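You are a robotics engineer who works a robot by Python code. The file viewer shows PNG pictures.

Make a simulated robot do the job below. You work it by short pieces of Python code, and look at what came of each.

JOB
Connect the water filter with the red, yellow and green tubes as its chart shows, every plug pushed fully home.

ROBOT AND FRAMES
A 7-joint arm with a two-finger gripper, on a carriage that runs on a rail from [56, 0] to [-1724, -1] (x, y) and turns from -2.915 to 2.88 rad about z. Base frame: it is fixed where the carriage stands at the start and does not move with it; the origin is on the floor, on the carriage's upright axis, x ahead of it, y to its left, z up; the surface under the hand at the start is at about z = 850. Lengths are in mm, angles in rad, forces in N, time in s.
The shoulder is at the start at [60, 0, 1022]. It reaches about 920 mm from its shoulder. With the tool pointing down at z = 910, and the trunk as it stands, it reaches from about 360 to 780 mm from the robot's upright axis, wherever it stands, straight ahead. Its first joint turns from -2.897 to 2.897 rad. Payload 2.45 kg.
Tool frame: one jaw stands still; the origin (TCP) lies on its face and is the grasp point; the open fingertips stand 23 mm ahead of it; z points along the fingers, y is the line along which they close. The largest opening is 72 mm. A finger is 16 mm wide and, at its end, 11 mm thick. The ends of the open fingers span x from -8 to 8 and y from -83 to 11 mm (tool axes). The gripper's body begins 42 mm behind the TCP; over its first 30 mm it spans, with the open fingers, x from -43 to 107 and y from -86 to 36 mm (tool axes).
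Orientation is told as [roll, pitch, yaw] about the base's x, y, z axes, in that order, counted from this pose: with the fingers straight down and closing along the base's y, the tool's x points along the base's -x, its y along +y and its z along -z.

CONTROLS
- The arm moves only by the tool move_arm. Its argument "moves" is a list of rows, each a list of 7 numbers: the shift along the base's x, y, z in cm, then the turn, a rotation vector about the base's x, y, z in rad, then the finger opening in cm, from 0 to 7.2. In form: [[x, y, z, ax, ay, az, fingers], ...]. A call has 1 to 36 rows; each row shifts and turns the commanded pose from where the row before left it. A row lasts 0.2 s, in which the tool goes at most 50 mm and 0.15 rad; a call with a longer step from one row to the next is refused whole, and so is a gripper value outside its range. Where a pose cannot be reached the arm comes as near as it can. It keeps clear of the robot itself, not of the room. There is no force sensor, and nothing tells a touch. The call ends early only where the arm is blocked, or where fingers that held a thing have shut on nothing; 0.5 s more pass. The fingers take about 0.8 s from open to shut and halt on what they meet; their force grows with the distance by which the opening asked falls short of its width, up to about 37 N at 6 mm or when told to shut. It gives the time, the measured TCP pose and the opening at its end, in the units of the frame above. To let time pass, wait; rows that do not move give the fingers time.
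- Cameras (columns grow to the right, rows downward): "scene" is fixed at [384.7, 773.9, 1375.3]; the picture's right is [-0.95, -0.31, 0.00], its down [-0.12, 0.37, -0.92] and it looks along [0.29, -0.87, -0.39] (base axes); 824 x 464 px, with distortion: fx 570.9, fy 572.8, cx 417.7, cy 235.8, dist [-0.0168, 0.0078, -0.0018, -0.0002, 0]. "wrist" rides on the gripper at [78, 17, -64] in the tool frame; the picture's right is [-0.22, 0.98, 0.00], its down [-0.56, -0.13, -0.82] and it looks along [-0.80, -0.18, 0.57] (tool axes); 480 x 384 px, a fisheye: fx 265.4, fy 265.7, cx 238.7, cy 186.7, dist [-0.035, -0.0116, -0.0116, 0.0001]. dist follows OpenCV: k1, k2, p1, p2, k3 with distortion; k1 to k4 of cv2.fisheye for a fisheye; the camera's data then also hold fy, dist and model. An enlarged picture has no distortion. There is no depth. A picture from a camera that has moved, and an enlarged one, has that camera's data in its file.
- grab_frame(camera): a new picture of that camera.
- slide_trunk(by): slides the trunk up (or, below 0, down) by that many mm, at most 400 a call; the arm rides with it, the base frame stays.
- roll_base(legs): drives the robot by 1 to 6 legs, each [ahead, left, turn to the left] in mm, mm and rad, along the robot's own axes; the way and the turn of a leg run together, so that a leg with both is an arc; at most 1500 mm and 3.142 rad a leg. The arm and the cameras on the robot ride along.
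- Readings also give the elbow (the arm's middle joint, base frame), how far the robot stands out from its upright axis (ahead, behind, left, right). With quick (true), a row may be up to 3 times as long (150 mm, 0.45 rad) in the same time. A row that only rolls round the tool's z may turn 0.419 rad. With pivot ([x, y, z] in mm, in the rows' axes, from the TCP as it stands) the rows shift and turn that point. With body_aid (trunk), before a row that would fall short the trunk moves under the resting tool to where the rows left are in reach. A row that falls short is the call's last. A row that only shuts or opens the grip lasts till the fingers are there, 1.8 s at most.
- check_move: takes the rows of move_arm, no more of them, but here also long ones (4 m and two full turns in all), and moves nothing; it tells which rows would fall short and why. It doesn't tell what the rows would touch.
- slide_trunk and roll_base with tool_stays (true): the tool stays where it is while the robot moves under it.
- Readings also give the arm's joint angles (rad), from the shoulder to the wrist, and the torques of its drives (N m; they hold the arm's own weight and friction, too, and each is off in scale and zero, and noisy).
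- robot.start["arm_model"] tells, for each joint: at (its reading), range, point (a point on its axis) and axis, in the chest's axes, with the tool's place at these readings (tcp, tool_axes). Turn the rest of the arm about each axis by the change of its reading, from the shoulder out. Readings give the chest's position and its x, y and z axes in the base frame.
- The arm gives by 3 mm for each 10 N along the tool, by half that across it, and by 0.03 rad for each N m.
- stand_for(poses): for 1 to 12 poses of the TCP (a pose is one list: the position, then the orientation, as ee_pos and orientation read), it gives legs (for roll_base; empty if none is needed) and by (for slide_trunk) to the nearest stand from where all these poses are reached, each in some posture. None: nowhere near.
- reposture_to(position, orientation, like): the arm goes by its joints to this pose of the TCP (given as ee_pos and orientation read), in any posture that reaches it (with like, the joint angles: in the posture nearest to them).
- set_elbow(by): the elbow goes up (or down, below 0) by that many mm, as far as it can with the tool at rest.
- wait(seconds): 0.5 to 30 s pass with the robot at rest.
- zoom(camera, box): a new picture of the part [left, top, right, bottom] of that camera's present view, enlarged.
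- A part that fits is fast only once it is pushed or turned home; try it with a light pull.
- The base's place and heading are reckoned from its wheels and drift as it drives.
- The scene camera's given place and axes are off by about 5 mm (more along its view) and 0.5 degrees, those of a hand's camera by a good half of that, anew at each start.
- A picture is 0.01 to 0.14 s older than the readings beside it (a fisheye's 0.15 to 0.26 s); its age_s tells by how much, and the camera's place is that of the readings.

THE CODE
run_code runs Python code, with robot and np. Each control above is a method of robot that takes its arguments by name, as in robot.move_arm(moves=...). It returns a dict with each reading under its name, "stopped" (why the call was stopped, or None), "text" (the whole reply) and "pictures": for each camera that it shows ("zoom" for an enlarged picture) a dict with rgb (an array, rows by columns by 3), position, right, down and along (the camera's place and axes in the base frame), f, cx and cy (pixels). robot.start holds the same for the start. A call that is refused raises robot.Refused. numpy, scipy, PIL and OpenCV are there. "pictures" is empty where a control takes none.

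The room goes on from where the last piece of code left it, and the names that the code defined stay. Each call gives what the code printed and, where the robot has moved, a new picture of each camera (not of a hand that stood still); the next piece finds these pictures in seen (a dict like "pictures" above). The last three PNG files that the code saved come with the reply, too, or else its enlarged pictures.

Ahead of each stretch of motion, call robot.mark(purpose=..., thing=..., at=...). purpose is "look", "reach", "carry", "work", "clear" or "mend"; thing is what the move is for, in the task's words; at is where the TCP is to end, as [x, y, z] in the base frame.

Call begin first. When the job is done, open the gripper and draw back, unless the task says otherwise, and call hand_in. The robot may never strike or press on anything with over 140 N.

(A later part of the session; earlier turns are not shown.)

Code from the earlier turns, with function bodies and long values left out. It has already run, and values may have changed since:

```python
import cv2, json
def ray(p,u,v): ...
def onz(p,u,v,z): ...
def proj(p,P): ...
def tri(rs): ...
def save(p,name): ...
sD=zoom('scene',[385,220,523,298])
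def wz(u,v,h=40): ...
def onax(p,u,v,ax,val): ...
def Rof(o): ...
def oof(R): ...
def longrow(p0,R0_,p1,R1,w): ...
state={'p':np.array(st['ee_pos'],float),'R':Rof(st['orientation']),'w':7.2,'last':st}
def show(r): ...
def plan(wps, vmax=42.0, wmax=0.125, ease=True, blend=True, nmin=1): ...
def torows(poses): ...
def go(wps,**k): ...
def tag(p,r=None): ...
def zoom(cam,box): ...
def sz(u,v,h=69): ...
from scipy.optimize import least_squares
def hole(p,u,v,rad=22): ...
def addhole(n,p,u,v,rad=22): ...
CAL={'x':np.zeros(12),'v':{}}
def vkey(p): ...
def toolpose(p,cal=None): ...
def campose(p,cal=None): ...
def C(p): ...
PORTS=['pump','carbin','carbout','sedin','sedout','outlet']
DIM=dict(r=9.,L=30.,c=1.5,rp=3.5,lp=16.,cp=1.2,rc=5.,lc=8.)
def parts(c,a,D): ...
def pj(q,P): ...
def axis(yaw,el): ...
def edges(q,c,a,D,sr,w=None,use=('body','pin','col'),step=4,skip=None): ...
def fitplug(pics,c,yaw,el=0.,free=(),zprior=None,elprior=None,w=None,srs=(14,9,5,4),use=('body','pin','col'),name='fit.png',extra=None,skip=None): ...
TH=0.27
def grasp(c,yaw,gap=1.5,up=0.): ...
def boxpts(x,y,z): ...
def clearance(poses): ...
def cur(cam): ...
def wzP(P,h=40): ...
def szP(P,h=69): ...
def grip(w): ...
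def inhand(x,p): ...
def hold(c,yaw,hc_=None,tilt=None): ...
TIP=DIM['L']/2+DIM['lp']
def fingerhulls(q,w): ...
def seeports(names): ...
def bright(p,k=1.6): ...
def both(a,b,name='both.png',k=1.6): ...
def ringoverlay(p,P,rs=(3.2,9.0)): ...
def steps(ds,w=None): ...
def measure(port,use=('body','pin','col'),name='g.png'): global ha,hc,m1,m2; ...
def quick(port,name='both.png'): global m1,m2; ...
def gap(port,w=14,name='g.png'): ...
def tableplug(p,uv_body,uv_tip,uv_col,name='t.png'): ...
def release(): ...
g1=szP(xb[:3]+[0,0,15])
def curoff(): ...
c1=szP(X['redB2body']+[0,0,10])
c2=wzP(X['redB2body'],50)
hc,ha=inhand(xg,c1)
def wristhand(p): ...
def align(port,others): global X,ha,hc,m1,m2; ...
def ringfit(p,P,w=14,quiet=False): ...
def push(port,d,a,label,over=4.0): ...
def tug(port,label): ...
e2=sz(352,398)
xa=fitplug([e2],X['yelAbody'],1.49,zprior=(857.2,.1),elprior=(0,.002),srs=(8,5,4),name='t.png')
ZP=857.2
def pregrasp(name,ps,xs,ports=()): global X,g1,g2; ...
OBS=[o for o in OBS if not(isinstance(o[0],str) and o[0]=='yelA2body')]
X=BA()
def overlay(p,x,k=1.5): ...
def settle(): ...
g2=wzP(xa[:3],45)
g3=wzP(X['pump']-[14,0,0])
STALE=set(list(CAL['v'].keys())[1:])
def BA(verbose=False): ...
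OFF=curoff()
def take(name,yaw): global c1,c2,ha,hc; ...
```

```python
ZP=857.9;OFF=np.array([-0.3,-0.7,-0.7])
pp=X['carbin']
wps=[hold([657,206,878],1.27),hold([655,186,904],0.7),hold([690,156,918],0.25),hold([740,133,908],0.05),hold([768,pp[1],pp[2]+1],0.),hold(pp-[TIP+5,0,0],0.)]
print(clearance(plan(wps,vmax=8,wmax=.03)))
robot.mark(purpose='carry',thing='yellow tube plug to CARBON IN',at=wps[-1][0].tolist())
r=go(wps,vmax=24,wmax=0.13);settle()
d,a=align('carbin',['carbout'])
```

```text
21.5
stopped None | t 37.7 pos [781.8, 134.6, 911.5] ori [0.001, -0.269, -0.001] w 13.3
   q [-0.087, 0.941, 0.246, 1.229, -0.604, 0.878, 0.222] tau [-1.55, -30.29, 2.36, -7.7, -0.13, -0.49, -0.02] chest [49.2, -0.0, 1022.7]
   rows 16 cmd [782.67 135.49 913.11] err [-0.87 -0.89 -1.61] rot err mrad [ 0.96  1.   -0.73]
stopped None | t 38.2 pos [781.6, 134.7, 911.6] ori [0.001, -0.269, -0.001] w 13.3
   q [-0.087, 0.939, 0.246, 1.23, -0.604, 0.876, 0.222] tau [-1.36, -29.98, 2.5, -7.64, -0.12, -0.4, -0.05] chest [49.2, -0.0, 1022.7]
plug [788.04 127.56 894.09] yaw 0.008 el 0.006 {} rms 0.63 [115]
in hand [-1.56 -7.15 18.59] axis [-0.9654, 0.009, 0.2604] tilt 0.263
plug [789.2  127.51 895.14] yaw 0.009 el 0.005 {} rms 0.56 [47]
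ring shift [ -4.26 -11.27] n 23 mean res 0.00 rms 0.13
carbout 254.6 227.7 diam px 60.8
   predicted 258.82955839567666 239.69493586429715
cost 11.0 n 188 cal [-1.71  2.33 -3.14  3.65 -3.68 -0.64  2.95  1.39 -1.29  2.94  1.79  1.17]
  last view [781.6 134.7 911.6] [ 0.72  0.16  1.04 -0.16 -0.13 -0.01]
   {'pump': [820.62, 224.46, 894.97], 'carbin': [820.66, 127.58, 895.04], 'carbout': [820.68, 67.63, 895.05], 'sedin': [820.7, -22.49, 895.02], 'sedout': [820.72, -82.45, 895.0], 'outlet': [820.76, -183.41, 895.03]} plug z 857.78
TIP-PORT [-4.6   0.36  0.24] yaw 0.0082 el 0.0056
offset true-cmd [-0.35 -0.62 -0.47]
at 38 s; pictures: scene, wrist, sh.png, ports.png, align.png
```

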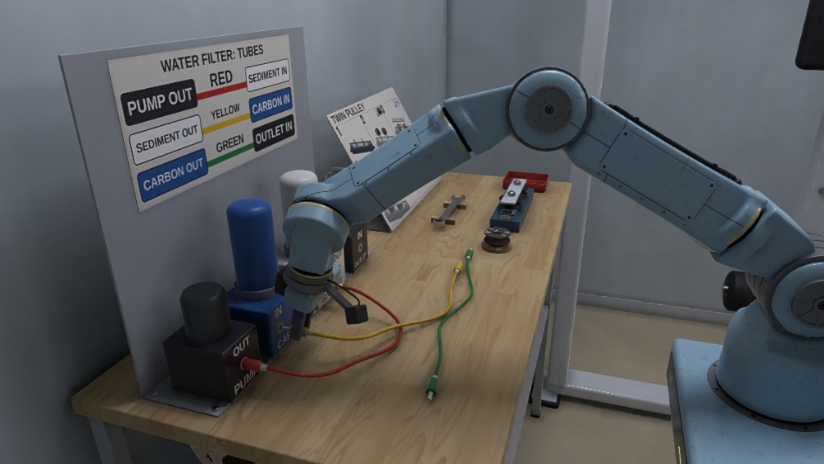

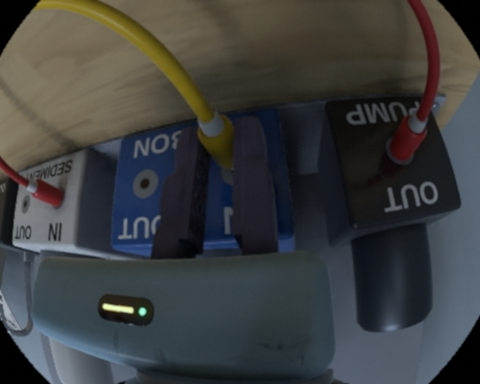

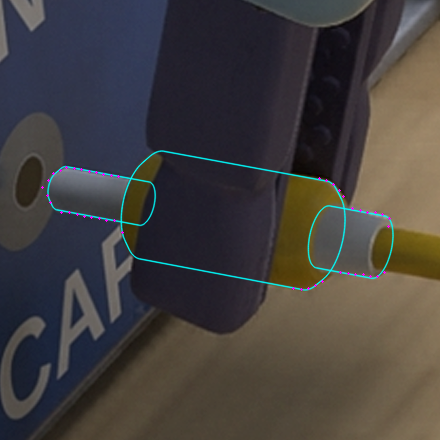

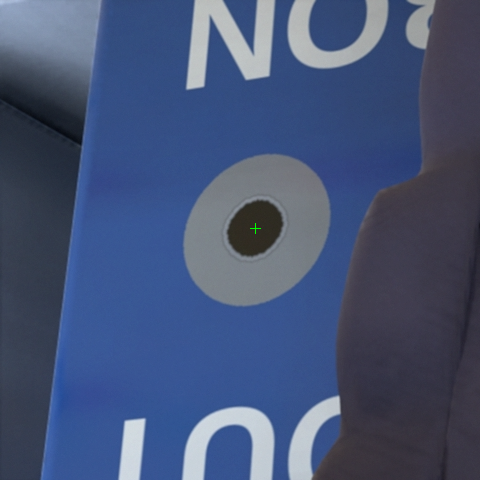

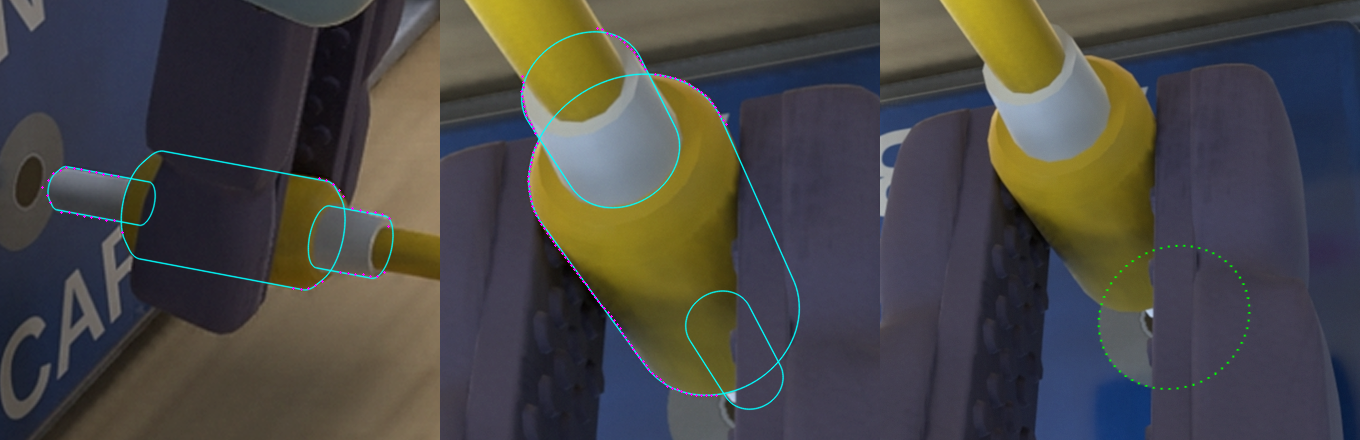

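```python
r=push('carbin',d,a,'yellow plug in CARBON IN');g=gap('carbin')
if abs(g+0.2)<0.4:
    tug('carbin','yellow plug in CARBON IN')
    e4=sz(450,285);save(e4,'e4.png');e3=zoom('scene',[230,240,500,420]);save(e3,'e3.png')
```

```text
stopped None | t 40.0 pos [801.1, 134.2, 912.5] ori [-0.001, -0.263, -0.005] w 13.3
   q [-0.093, 0.995, 0.246, 1.105, -0.611, 0.963, 0.164] tau [-1.85, -30.68, 2.1, -11.9, -0.68, -2.75, -0.2] chest [47.9, -0.2, 1021.1]
   cmd [805.12 135.21 912.93] err [-4.02 -1.01 -0.43]
plug [807.04 127.57 895.06] yaw 0.006 el -0.002 {} rms 0.72 [39]
gap -0.03
stopped None | t 40.6 pos [800.9, 134.1, 912.2] ori [0.001, -0.269, 0.0] w 13.3
   q [-0.091, 0.986, 0.246, 1.126, -0.609, 0.939, 0.171] tau [-0.8, -30.47, 2.35, -7.32, -0.03, 0.0, -0.05] chest [49.5, -0.1, 1021.3]
   cmd [799.62 135.21 912.93] err [ 1.28 -1.11 -0.73]
plug [807.01 127.58 895.05] yaw 0.004 el -0.001 {} rms 0.63 [39]
gap -0.00
at 41 s; pictures: scene, wrist, both.png, e4.png, e3.png
```

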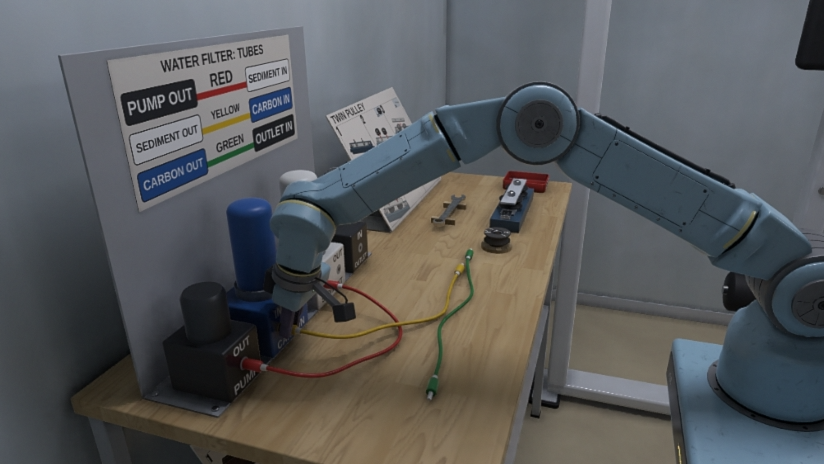

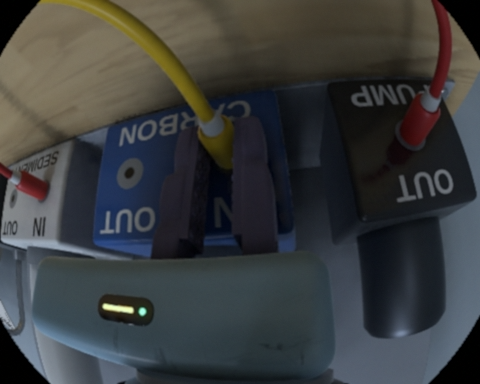

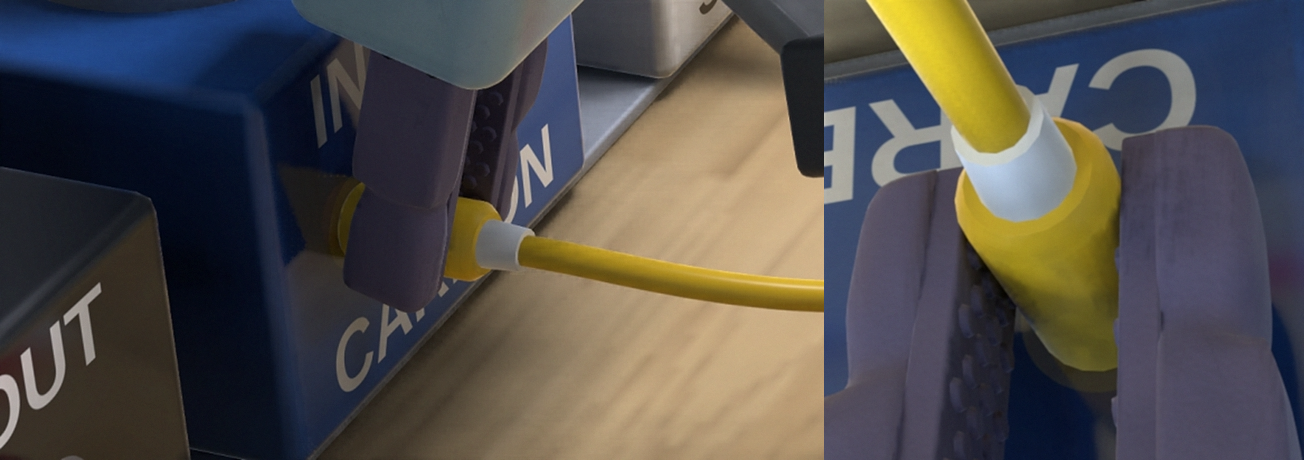

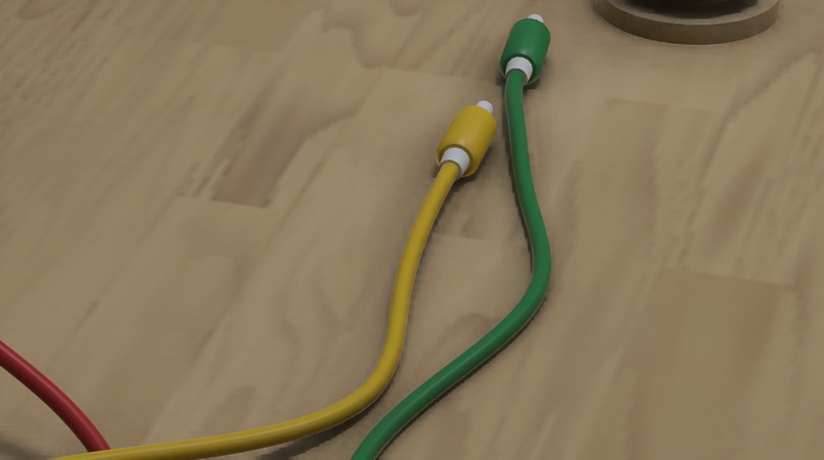

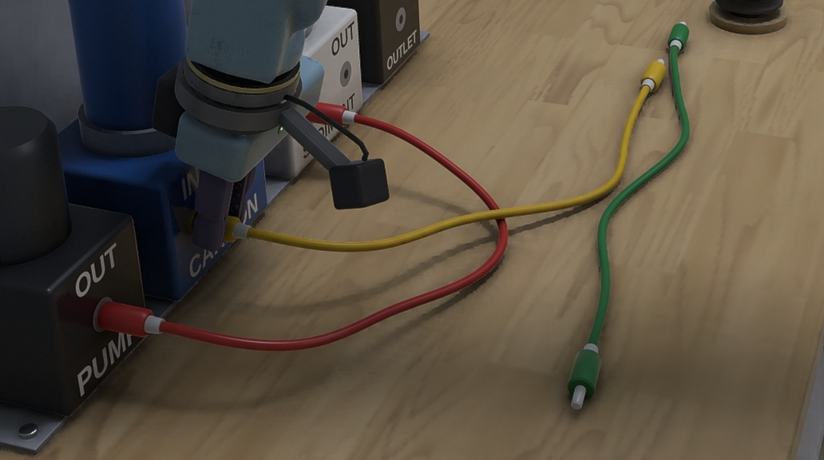

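```python
ZP=857.8
xb=tableplug(e4,(467,141),(486,106),(451,167))
q=C(e4);R=Rof([0,0,xb[3]])
for uv in [(515,85),(515,110),(518,135),(521,160),(526,185),(532,210),(538,235)]:
    P=onz(q,*uv,853.5);dd=R.T@(P-xb[:3]);print(uv,P,'ahead %.1f lateral %.1f'%(-dd[0],dd[1]))
print('pulley',onz(C(sD),664,160,856),onz(C(sD),574,150,856),onz(C(sD),667,72,885))
```

```text
plug [ 623.52 -218.09  857.8 ] yaw -1.559 el 0.000 {} rms 0.41 [47]
(515, 85) [ 619.92 -274.11  853.5 ] ahead 56.0 lateral -4.2
(515, 110) [ 615.25 -254.73  853.5 ] ahead 36.5 lateral -8.7
(518, 135) [ 609.75 -236.24  853.5 ] ahead 18.0 lateral -14.0
(521, 160) [ 604.42 -218.3   853.5 ] ahead -0.0 lateral -19.1
(526, 185) [ 598.61 -201.08  853.5 ] ahead -17.3 lateral -24.7
(532, 210) [ 592.65 -184.47  853.5 ] ahead -34.0 lateral -30.5
(538, 235) [ 586.87 -168.32  853.5 ] ahead -50.2 lateral -36.1
pulley [ 573.55 -353.17  856.  ] [ 607.09 -351.99  856.  ] [ 576.68 -367.67  885.  ]
at 41 s; pictures: t.png
```

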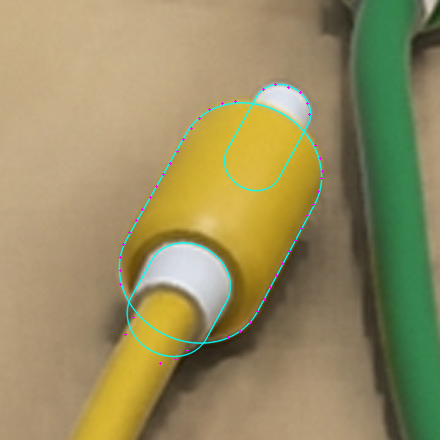

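```python
OFF=np.array([-0.3,-0.7,-0.5])
r=release()
p,R=grasp(xb[:3],xb[3],gap=2.6,up=22)
robot.mark(purpose='reach',thing='yellow tube, plug for SEDIMENT OUT',at=grasp(xb[:3],xb[3],gap=10)[0].tolist())
s0=state['p'].copy()
wps=[(s0+[-12,0,30],state['R'],2.7),(s0+[-50,-35,58],Rof([0,-TH,-0.2]),2.7),(p+[18,40,45],Rof([0,-TH,xb[3]+0.15]),2.0),(p-OFF,R,2.0)]
print(clearance(plan(wps,vmax=8,wmax=.03)[3:]))
r=go(wps,vmax=36,wmax=.135);settle()
x2=pregrasp('yelB2body',e4,xb);OFF=curoff()
T,R=toolpose(g2);q=C(g2);im=bright(g2).copy()
for w_ in (18,20,22):
    print(w_,pj(q,T+np.array([(8,-w_-.3,23)])@R.T))
save(im,'g2.png')
```

```text
stopped None | t 41.6 pos [800.2, 136.2, 913.2] ori [0.001, -0.271, 0.0] w 27.2
   q [-0.096, 0.988, 0.244, 1.121, -0.609, 0.942, 0.175] tau [-1.76, -30.37, 2.0, -7.9, -0.17, -0.5, 0.0] chest [49.1, -0.2, 1021.4]
   cmd [800.82 138.21 912.93] err [-0.62 -2.01  0.27]
13.7
stopped None | t 45.1 pos [632.7, -210.1, 896.1] ori [0.0, -0.266, -1.56] w 21.2
   q [0.154, 0.764, -0.223, 1.676, -0.358, 0.737, 1.189] tau [-1.58, -25.61, -1.17, -6.61, -0.25, -0.09, -0.1] chest [48.7, 0.9, 1022.9]
   rows 15 cmd [ 633.74 -210.28  898.32] err [-1.04  0.18 -2.22] rot err mrad [ 4.    0.04 -0.8 ]
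stopped None | t 45.6 pos [632.4, -210.9, 896.8] ori [0.0, -0.266, -1.558] w 21.2
   q [0.154, 0.764, -0.223, 1.672, -0.358, 0.738, 1.187] tau [-1.34, -25.13, -0.96, -6.32, -0.19, -0.15, -0.05] chest [48.7, 0.8, 1022.9]
plug [ 622.79 -216.88  857.8 ] yaw -1.560 el -0.000 {} rms 0.66 [199]
cost 11.2 n 199 cal [-1.13  2.44 -2.99  3.97 -3.45 -1.46  2.89  1.49 -1.37  2.7   2.08  1.8 ]
  last view [ 632.4 -210.9  896.8] [ 0.19 -0.2   0.19 -0.06 -0.04  0.02]
   {'pump': [820.55, 224.49, 894.93], 'carbin': [820.5, 127.63, 895.0], 'carbout': [820.47, 67.71, 894.99], 'sedin': [820.4, -22.36, 894.96], 'sedout': [820.36, -82.29, 894.94], 'outlet': [820.3, -183.16, 894.96]} plug z 857.8
[ 623.   -217.36  857.83]
offset true-cmd [-1.14 -0.82 -1.33]
18 [[131.95 351.19]]
20 [[112.12 354.7 ]]
22 [[ 92.41 358.19]]
at 46 s; pictures: scene, wrist, t.png, g1.png, g2.png
```

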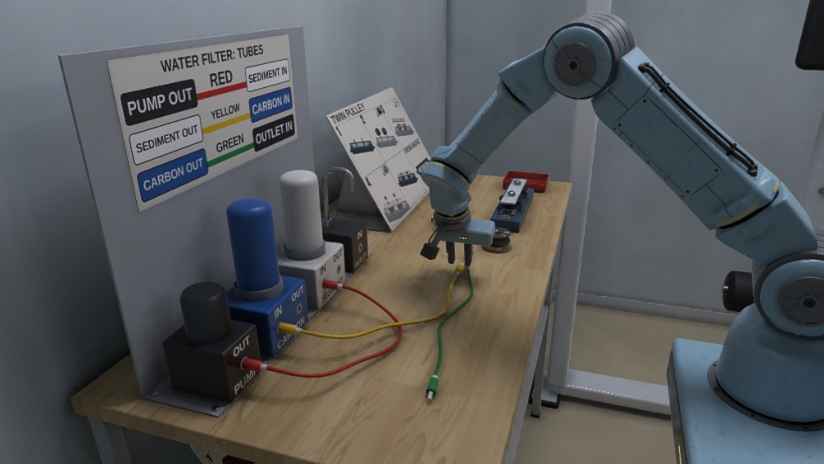

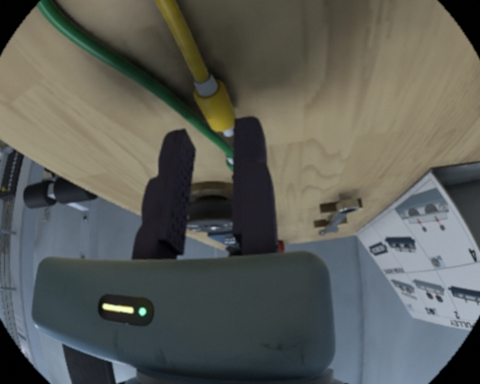

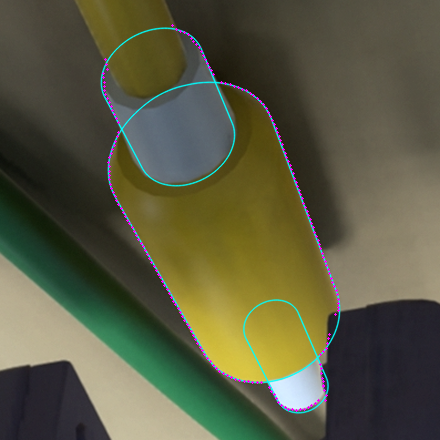

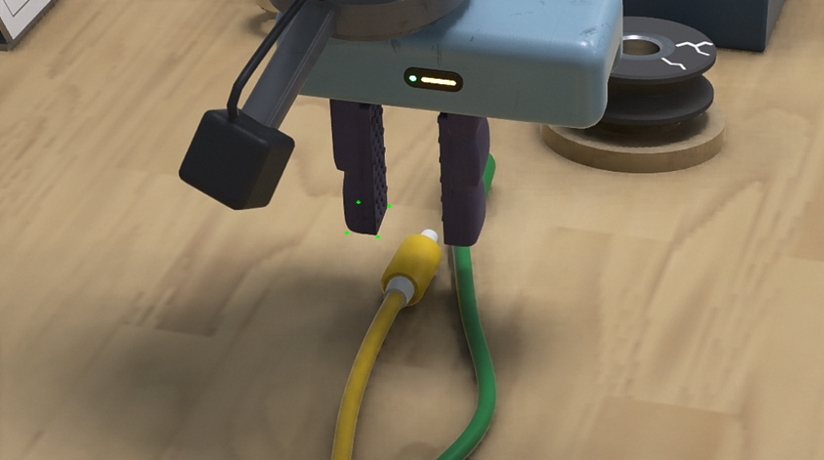

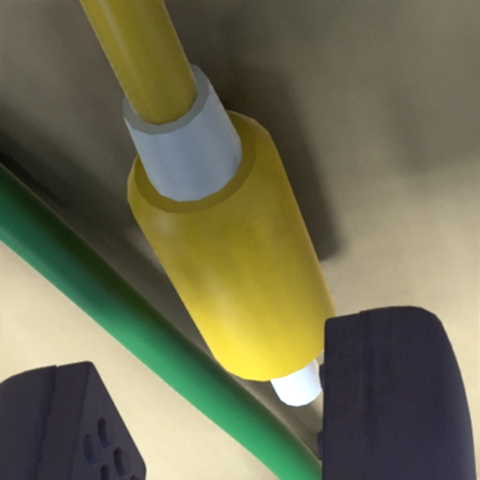

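```python
c=X['yelB2body'];yw=-1.56
def G(gap_,up,yaw=yw,w=2.0):
    p,R=grasp(c,yaw,gap=gap_,up=up);return (p-OFF,R,w)
ps=[G(4.5,13),G(6,6.8),G(10,6.2,-1.55),G(13.3,5.8,-1.53),G(13.6,2.5,-1.52),G(13.6,0,-1.52)]
r=robot.move_arm(moves=torows(ps));state.update(p=ps[-1][0],R=ps[-1][1],last=r);show(r)
c0=szP(c+[0,0,10],50);c00=wzP(c+[5,0,0],55);both(c0,c00,k=1.3)
```

```text
stopped None | t 47.2 pos [644.0, -207.1, 876.5] ori [0.001, -0.267, -1.523] w 21.2
   q [0.154, 0.815, -0.215, 1.642, -0.353, 0.71, 1.182] tau [-1.68, -26.47, -1.25, -6.05, -0.14, -0.26, -0.02] chest [48.7, 0.8, 1022.9]
at 47 s; pictures: scene, wrist, both.png
```

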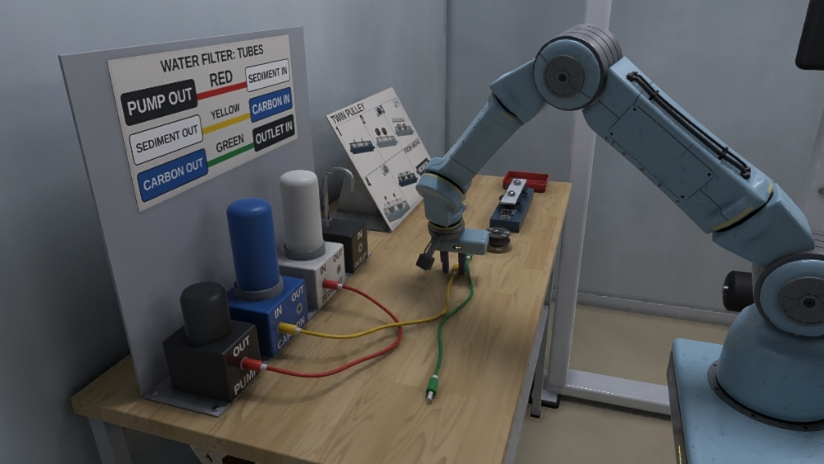

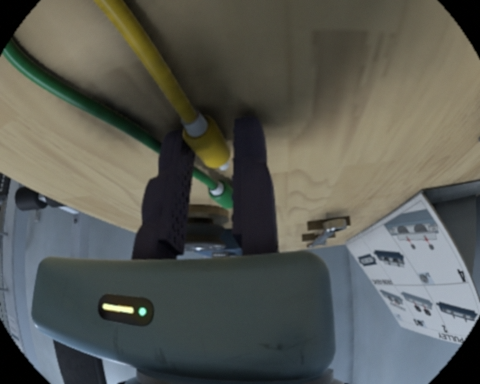

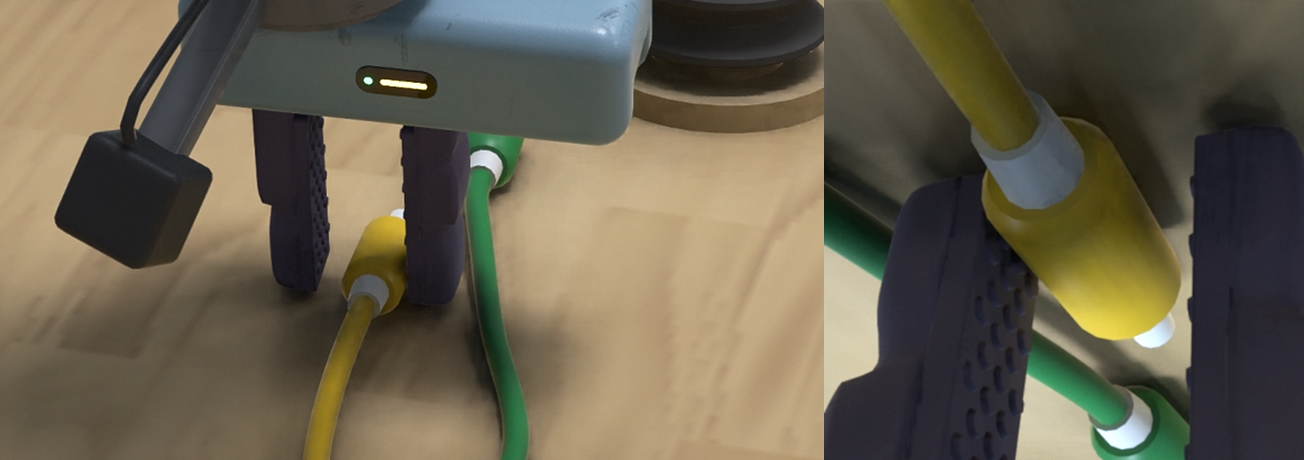

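```python
grip(0.0)
T,R=toolpose(tag({}));hc=np.array([-1.5,-7.15,18.6]);ha=np.array([-np.cos(TH),0,np.sin(TH)])
c2=wzP(T+R@hc,50);hc,ha=wristhand(c2);hc,ha=wristhand(c2)
```

```text
stopped None | t 47.9 pos [644.0, -207.1, 876.5] ori [0.001, -0.269, -1.523] w 12.9
   q [0.154, 0.815, -0.215, 1.642, -0.353, 0.71, 1.182] tau [-1.42, -25.93, -1.23, -6.27, -0.15, -0.23, -0.07] chest [48.7, 0.8, 1022.9]
plug [ 637.2  -214.21  857.56] yaw -1.517 el 0.000 {} rms 0.69 [111]
in hand [-1.5  -7.15 20.05] axis [-0.9641, 0.006, 0.2654] tilt 0.269
plug [ 637.2  -214.2   857.57] yaw -1.517 el 0.000 {} rms 0.70 [111]
in hand [-1.49 -7.15 20.04] axis [-0.964, 0.0055, 0.2657] tilt 0.269
at 48 s; pictures: scene, wrist, wh.png
```

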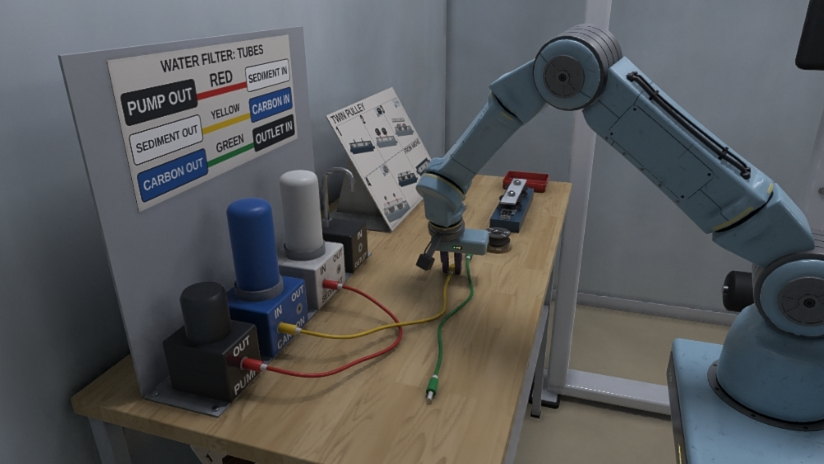

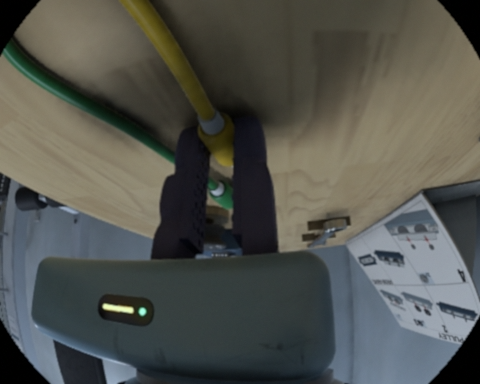

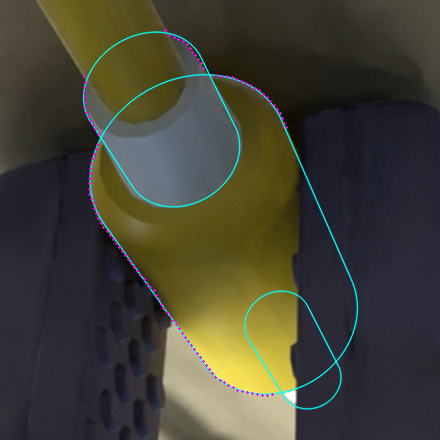

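```python
OFF=np.array([-0.3,-0.9,-0.6])
pp=X['sedout']
wps=[hold([641,-207,884],-1.45),hold([680,-148,901],-0.85),hold([738,-95,899],-0.22),hold([769,pp[1],pp[2]+.5],0.),hold(pp-[TIP+5,0,0],0.)]
print(clearance(plan(wps,vmax=8,wmax=.03)))
robot.mark(purpose='carry',thing='yellow tube plug to SEDIMENT OUT',at=wps[-1][0].tolist())
r=go(wps,vmax=24,wmax=0.13);settle()
d,a=align('sedout',['outlet','carbout'])
```

```text
22.6
stopped None | t 51.4 pos [780.4, -74.1, 913.4] ori [0.004, -0.267, -0.006] w 12.9
   q [0.319, 0.925, 0.374, 1.295, -0.621, 0.836, -0.068] tau [-1.86, -29.65, 3.09, -7.9, -0.03, -0.46, -0.03] chest [48.7, 0.7, 1023.3]
   rows 15 cmd [781.58 -74.25 914.46] err [-1.18  0.15 -1.06] rot err mrad [ 3.87  2.99 -4.94]
stopped None | t 51.9 pos [780.7, -73.9, 913.4] ori [0.004, -0.267, -0.007] w 12.9
   q [0.318, 0.925, 0.374, 1.295, -0.621, 0.836, -0.068] tau [-1.21, -29.35, 3.5, -7.32, -0.1, -0.43, -0.06] chest [48.7, 0.8, 1023.3]
plug [787.76 -81.02 894.15] yaw -0.007 el 0.004 {} rms 0.72 [110]
in hand [-1.78 -7.15 20.41] axis [-0.9657, -0.0011, 0.2595] tilt 0.263
plug [787.23 -81.67 894.88] yaw -0.007 el 0.004 {} rms 0.92 [46]
ring shift [ 4.48 -4.23] n 25 mean res -0.00 rms 0.14
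outlet 277.2 231.7 diam px 46.8
   predicted 271.8443740470283 236.76537853232438
carbout 263.3 264.0 diam px 41.7
   predicted 265.22909775823854 264.6307327124306
cost 12.8 n 213 cal [-1.4   2.55 -2.8   4.12 -3.29 -1.03  2.97  1.47 -1.41  2.82  2.05  0.95]
  last view [780.7 -73.9 913.4] [-0.39 -0.35  0.6  -0.91 -0.07  0.64]
   {'pump': [820.59, 224.68, 894.8], 'carbin': [820.57, 127.79, 894.86], 'carbout': [820.56, 67.85, 894.87], 'sedin': [820.51, -22.21, 894.82], 'sedout': [820.49, -82.13, 894.81], 'outlet': [820.47, -183.03, 894.8]} plug z 857.67
TIP-PORT [-5.82  0.58  0.07] yaw -0.0064 el 0.0045
offset true-cmd [-1.27 -0.   -0.46]
at 52 s; pictures: scene, wrist, sh.png, ports.png, align.png
```

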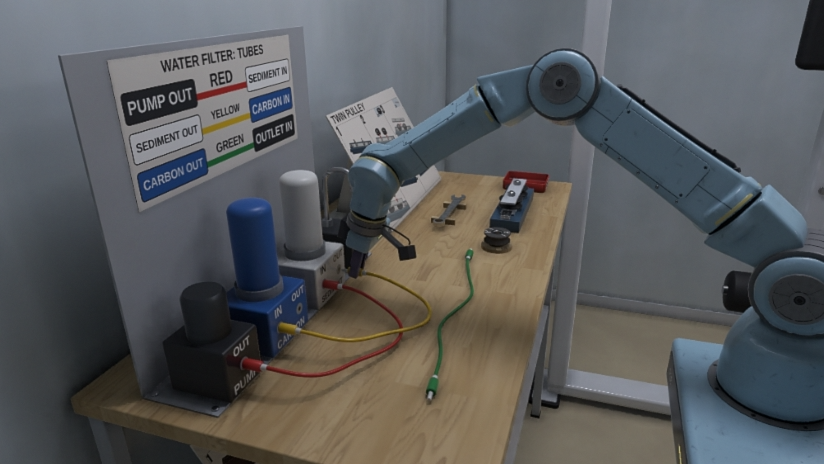

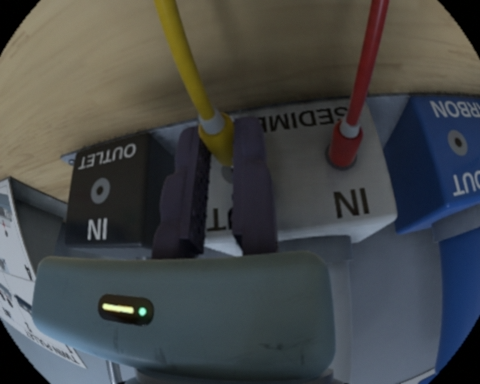

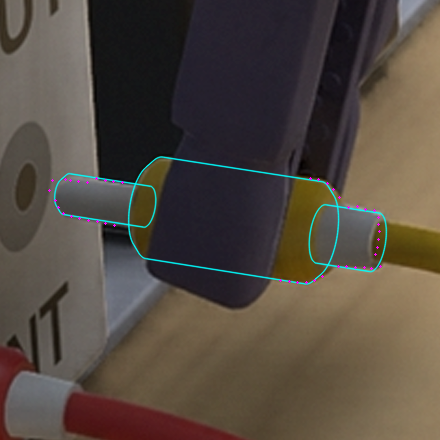

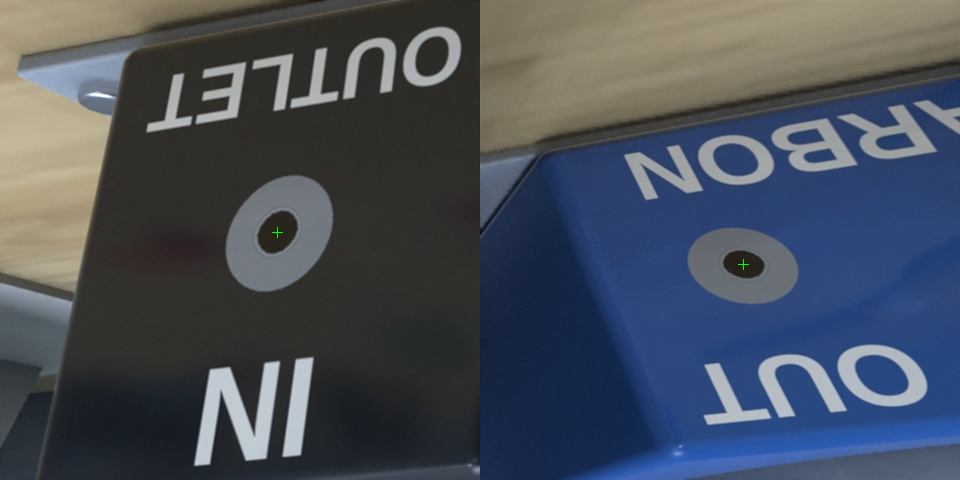

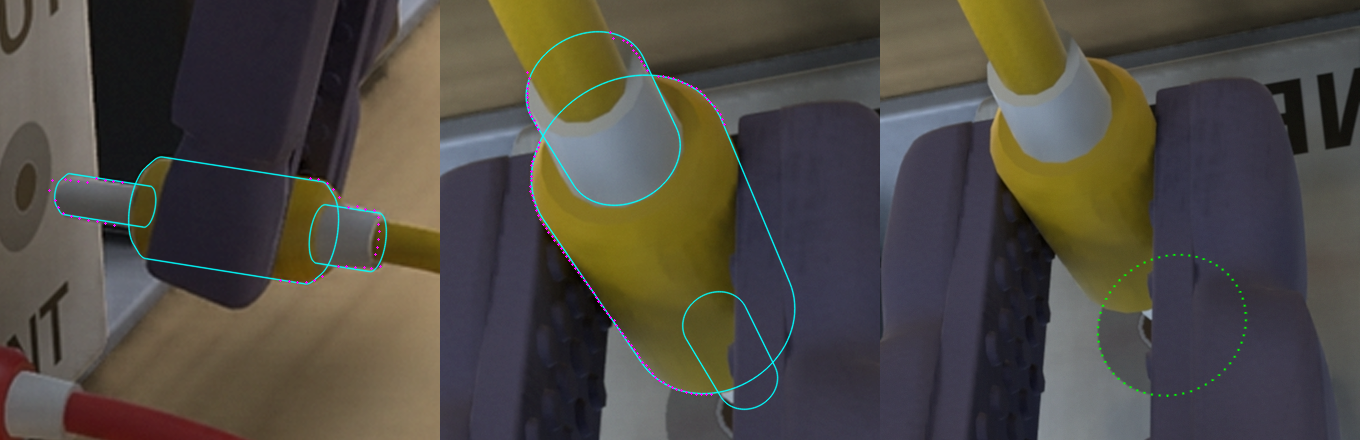

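```python
r=push('sedout',d,a,'yellow plug in SEDIMENT OUT');g=gap('sedout')
if abs(g+0.2)<0.4:
    tug('sedout','yellow plug in SEDIMENT OUT')
    e5=szP(X['grnAbody']);ZP=857.7;xa=fitplug([e5],X['grnAbody'],1.66,zprior=(ZP,.1),elprior=(0,.002),srs=(20,14,8,5,4),name='t.png');e3=zoom('scene',[230,240,500,420]);save(e3,'e3.png')
```

```text
stopped None | t 53.7 pos [801.5, -74.9, 913.9] ori [0.003, -0.26, -0.009] w 12.9
   q [0.295, 0.983, 0.368, 1.164, -0.63, 0.929, -0.122] tau [-2.71, -30.85, 4.22, -11.43, -0.29, -2.28, -0.1] chest [49.0, -0.3, 1022.9]
   cmd [805.25 -74.9  914.43] err [-3.75 -0.   -0.53]
plug [807.04 -82.12 894.79] yaw 0.003 el 0.001 {} rms 0.73 [34]
gap -0.20
stopped None | t 54.3 pos [801.3, -75.0, 913.6] ori [0.0, -0.271, -0.004] w 12.9
   q [0.298, 0.976, 0.37, 1.183, -0.628, 0.904, -0.113] tau [-1.16, -29.98, 2.82, -6.81, 0.02, -0.2, -0.04] chest [49.4, -0.3, 1023.5]
   cmd [799.75 -74.9  914.43] err [ 1.55 -0.1  -0.83]
plug [806.96 -82.12 894.78] yaw 0.003 el 0.002 {} rms 0.90 [34]
gap -0.11
plug [569.13 148.01 857.7 ] yaw 1.693 el 0.000 {} rms 0.39 [89]
at 54 s; pictures: scene, wrist, both.png, t.png, e3.png
```

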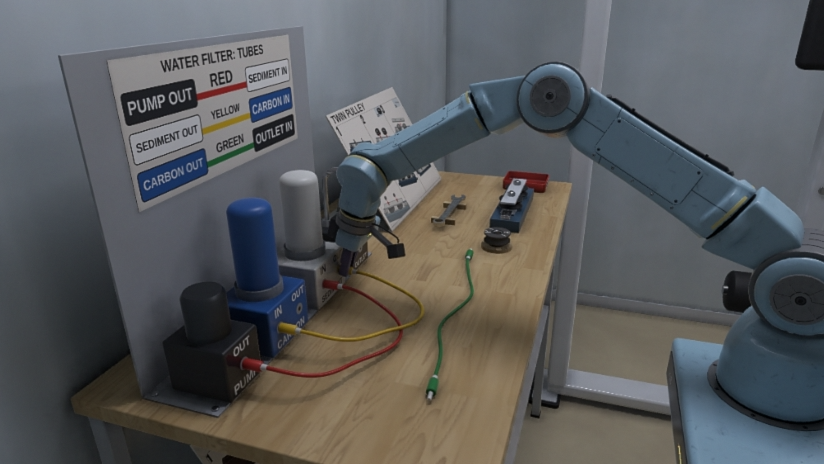

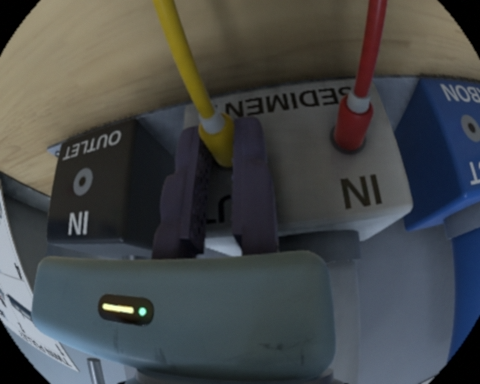

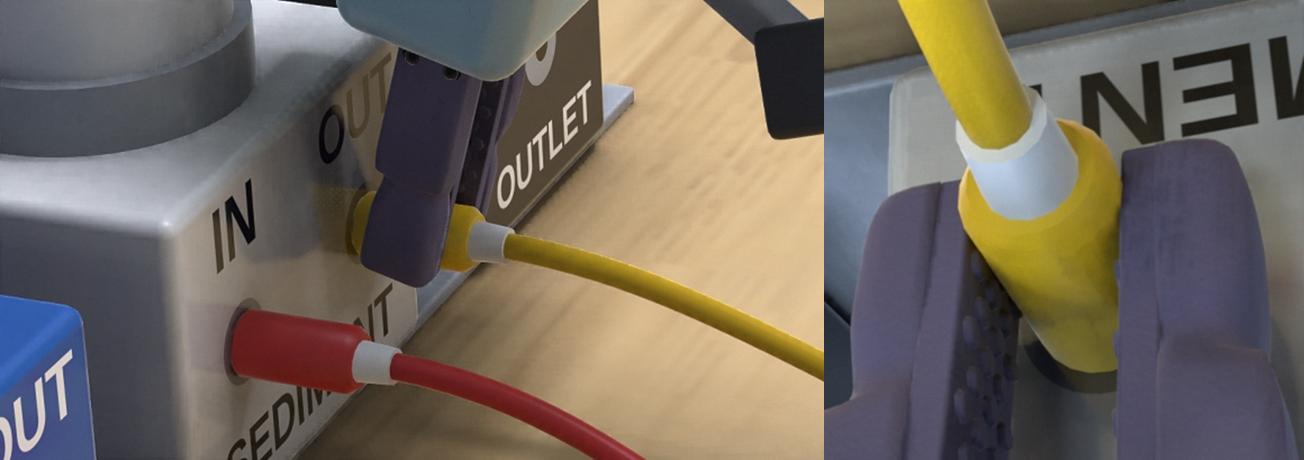

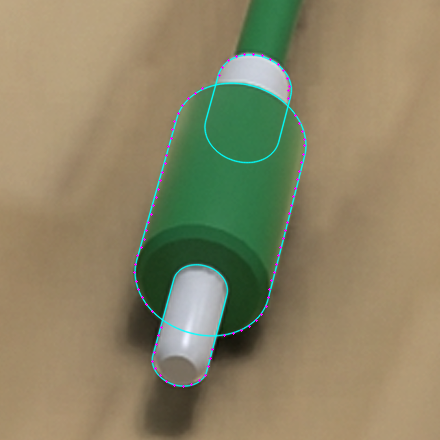

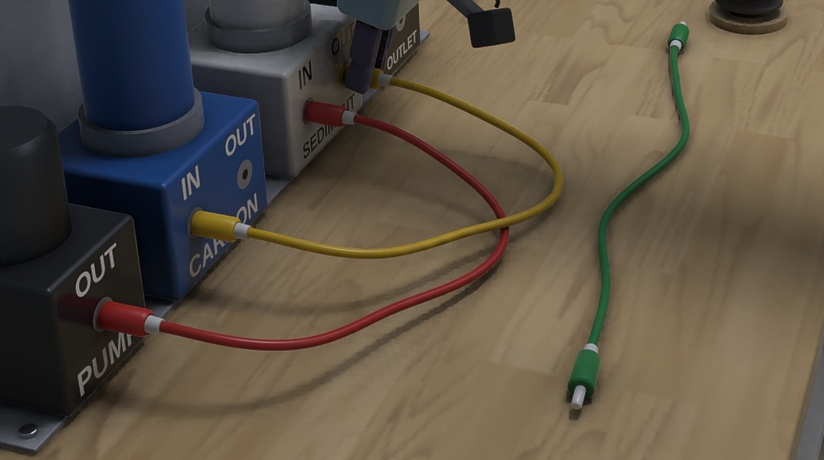

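```python
OFF=np.array([-0.5,-0.4,-0.5])
r=release()
p,R=grasp(xa[:3],xa[3],gap=4,up=25)
robot.mark(purpose='reach',thing='green tube, plug for CARBON OUT',at=grasp(xa[:3],xa[3])[0].tolist())
s0=state['p'].copy()
wps=[(s0+[-12,0,30],state['R'],2.7),(s0+[-55,28,56],Rof([0,-TH,0.22]),2.7),(p+[25,-28,45],Rof([0,-TH,xa[3]-0.2]),2.7),(p-OFF,R,2.7)]
print(clearance(plan(wps,vmax=8,wmax=.03)[3:]))
r=go(wps,vmax=36,wmax=.135);settle()
x2=pregrasp('grnA2body',e5,xa);OFF=curoff()
```

```text
stopped None | t 55.1 pos [801.9, -72.7, 913.7] ori [0.0, -0.271, -0.004] w 27.1
   q [0.293, 0.976, 0.368, 1.183, -0.627, 0.902, -0.11] tau [-1.11, -29.71, 2.78, -7.96, -0.22, -0.42, 0.0] chest [49.1, -0.1, 1023.5]
   cmd [800.95 -71.9  914.43] err [ 0.95 -0.8  -0.73]
13.5
stopped None | t 58.6 pos [559.0, 140.4, 900.6] ori [-0.003, -0.27, 1.689] w 27.1
   q [0.433, 0.813, 0.899, 1.991, -0.799, 0.71, -1.091] tau [-1.39, -21.25, 6.38, -4.93, 0.06, -0.47, -0.01] chest [48.8, -0.1, 1021.8]
   rows 15 cmd [559.17 140.08 901.22] err [-0.17  0.32 -0.62] rot err mrad [ 0.35 -2.87 -4.97]
stopped None | t 59.1 pos [559.4, 140.2, 900.9] ori [-0.003, -0.27, 1.689] w 27.1
   q [0.433, 0.813, 0.899, 1.991, -0.799, 0.71, -1.091] tau [-1.16, -22.11, 6.34, -4.75, 0.05, -0.42, -0.08] chest [48.8, -0.1, 1021.8]
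plug [570.61 149.52 857.72] yaw 1.695 el 0.000 {} rms 0.70 [195]
cost 15.0 n 224 cal [-1.03  2.31 -3.24  3.89 -3.56 -1.25  3.01  1.64 -1.47  2.85  1.85  1.07]
  last view [559.4 140.2 900.9] [-0.9  -0.25 -0.51 -0.1   0.25  0.02]
   {'pump': [820.57, 224.75, 895.05], 'carbin': [820.55, 127.91, 895.1], 'carbout': [820.54, 68.01, 895.11], 'sedin': [820.48, -22.02, 895.07], 'sedout': [820.46, -81.91, 895.05], 'outlet': [820.43, -182.77, 895.04]} plug z 857.93
[569.37 148.29 857.99]
offset true-cmd [-0.67 -0.14 -0.84]
at 59 s; pictures: scene, wrist, t.png, g1.png
```

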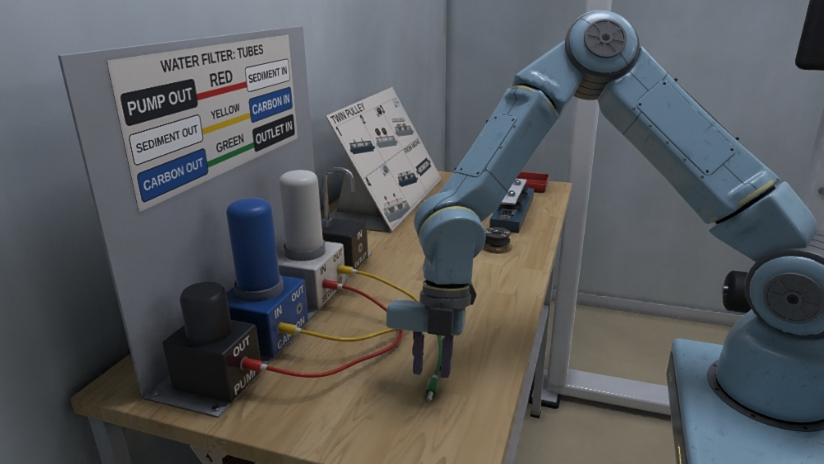

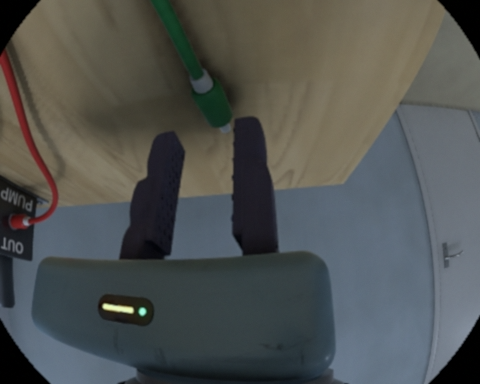

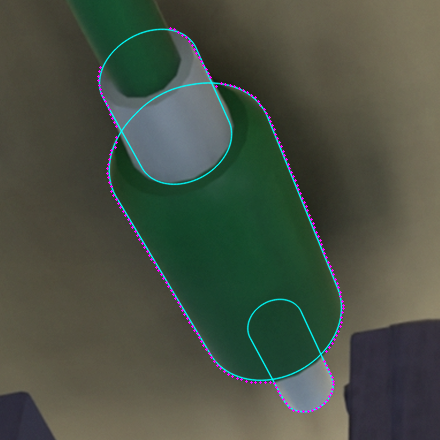

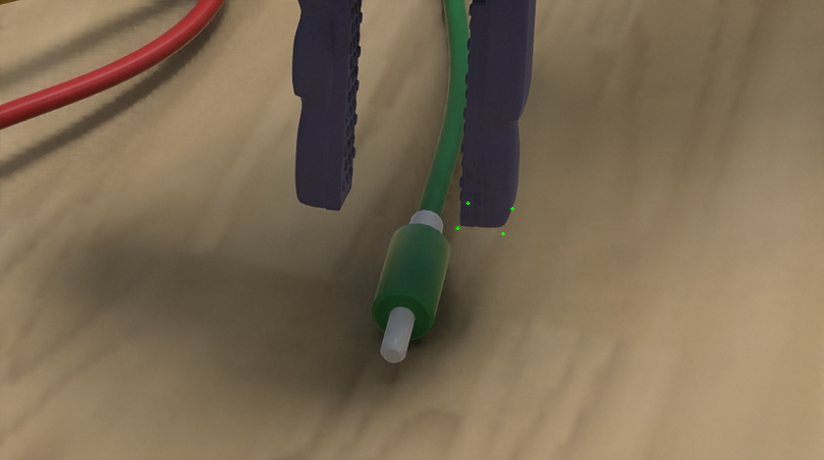

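```python
OFF[2]=-0.5
take('grnA2body',1.694)
assert abs(hc[2]-18.6)<1.8 and abs(np.arctan2(ha[2],-ha[0])-TH)<0.04 and 11<state['last']['width']<16
OFF=np.array([-0.4,-0.6,-0.5])
pp=X['carbout']
wps=[hold([578,150,886],1.48),hold([625,137,926],0.92),hold([688,102,930],0.4),hold([740,75,910],0.08),hold([768,pp[1],pp[2]+1],0.),hold(pp-[TIP+5,0,0],0.)]
print(clearance(plan(wps,vmax=8,wmax=.03)))
robot.mark(purpose='carry',thing='green tube plug to CARBON OUT',at=wps[-1][0].tolist())
r=go(wps,vmax=24,wmax=0.13);settle()
d,a=align('carbout',[])
```

```text
stopped None | t 60.0 pos [560.9, 139.3, 875.6] ori [-0.003, -0.27, 1.689] w 27.1
   q [0.401, 0.853, 0.85, 1.988, -0.824, 0.658, -1.059] tau [-1.4, -21.77, 6.01, -4.08, 0.02, -0.51, -0.01] chest [48.8, -0.1, 1021.8]
   rows 3 cmd [562.26 140.42 876.51] err [-1.36 -1.12 -0.91] rot err mrad [ 0.35 -2.87 -5.8 ]
stopped None | t 60.7 pos [562.6, 139.8, 875.2] ori [-0.001, -0.27, 1.698] w 13.5
   q [0.405, 0.857, 0.852, 1.986, -0.826, 0.663, -1.072] tau [-1.36, -21.8, 6.34, -4.32, 0.12, -0.41, 0.01] chest [48.8, -0.1, 1021.8]
plug [568.64 149.05 857.31] yaw 1.701 el 0.008 {} rms 0.68 [105]
in hand [-3.33 -7.15 19.5 ] axis [-0.9659, 0.0032, 0.2589] tilt 0.262
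24.0
stopped None | t 64.4 pos [778.9, 73.7, 912.6] ori [0.001, -0.272, 0.0] w 13.5
   q [0.019, 0.908, 0.257, 1.302, -0.578, 0.819, 0.15] tau [-1.06, -29.49, 2.35, -7.85, -0.1, -0.49, -0.08] chest [48.8, -0.1, 1022.1]
   rows 16 cmd [780.23  75.76 913.51] err [-1.33 -2.06 -0.91] rot err mrad [ 0.96 -2.    0.27]
stopped None | t 64.9 pos [778.9, 73.5, 912.7] ori [0.001, -0.272, 0.0] w 13.5
   q [0.019, 0.908, 0.258, 1.304, -0.578, 0.819, 0.15] tau [-1.03, -29.57, 2.28, -7.71, -0.15, -0.44, -0.07] chest [48.8, -0.1, 1022.1]
plug [787.86  66.37 894.42] yaw 0.010 el 0.015 {} rms 0.69 [106]
in hand [-3.72 -7.15 20.  ] axis [-0.9672, 0.0093, 0.2537] tilt 0.257
plug [788.43  66.58 894.6 ] yaw 0.010 el 0.015 {} rms 0.72 [50]
ring shift [-8.91 -3.64] n 17 mean res 0.00 rms 0.09
cost 16.4 n 234 cal [-0.91  2.34 -3.33  3.83 -3.47 -1.43  3.02  1.72 -1.49  2.96  1.96  1.31]
  last view [778.9  73.5 912.7] [ 0.19  0.76  0.44  0.06 -0.07  0.25]
   {'pump': [820.59, 224.62, 894.92], 'carbin': [820.56, 127.78, 894.98], 'carbout': [820.54, 67.84, 894.98], 'sedin': [820.47, -22.19, 894.94], 'sedout': [820.44, -82.09, 894.92], 'outlet': [820.4, -182.98, 894.92]} plug z 857.83
TIP-PORT [-5.19 -0.43  0.3 ] yaw 0.0098 el 0.0155
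offset true-cmd [-1.14 -1.5  -0.38]
at 65 s; pictures: scene, wrist, wh.png, sh.png, align.png
```

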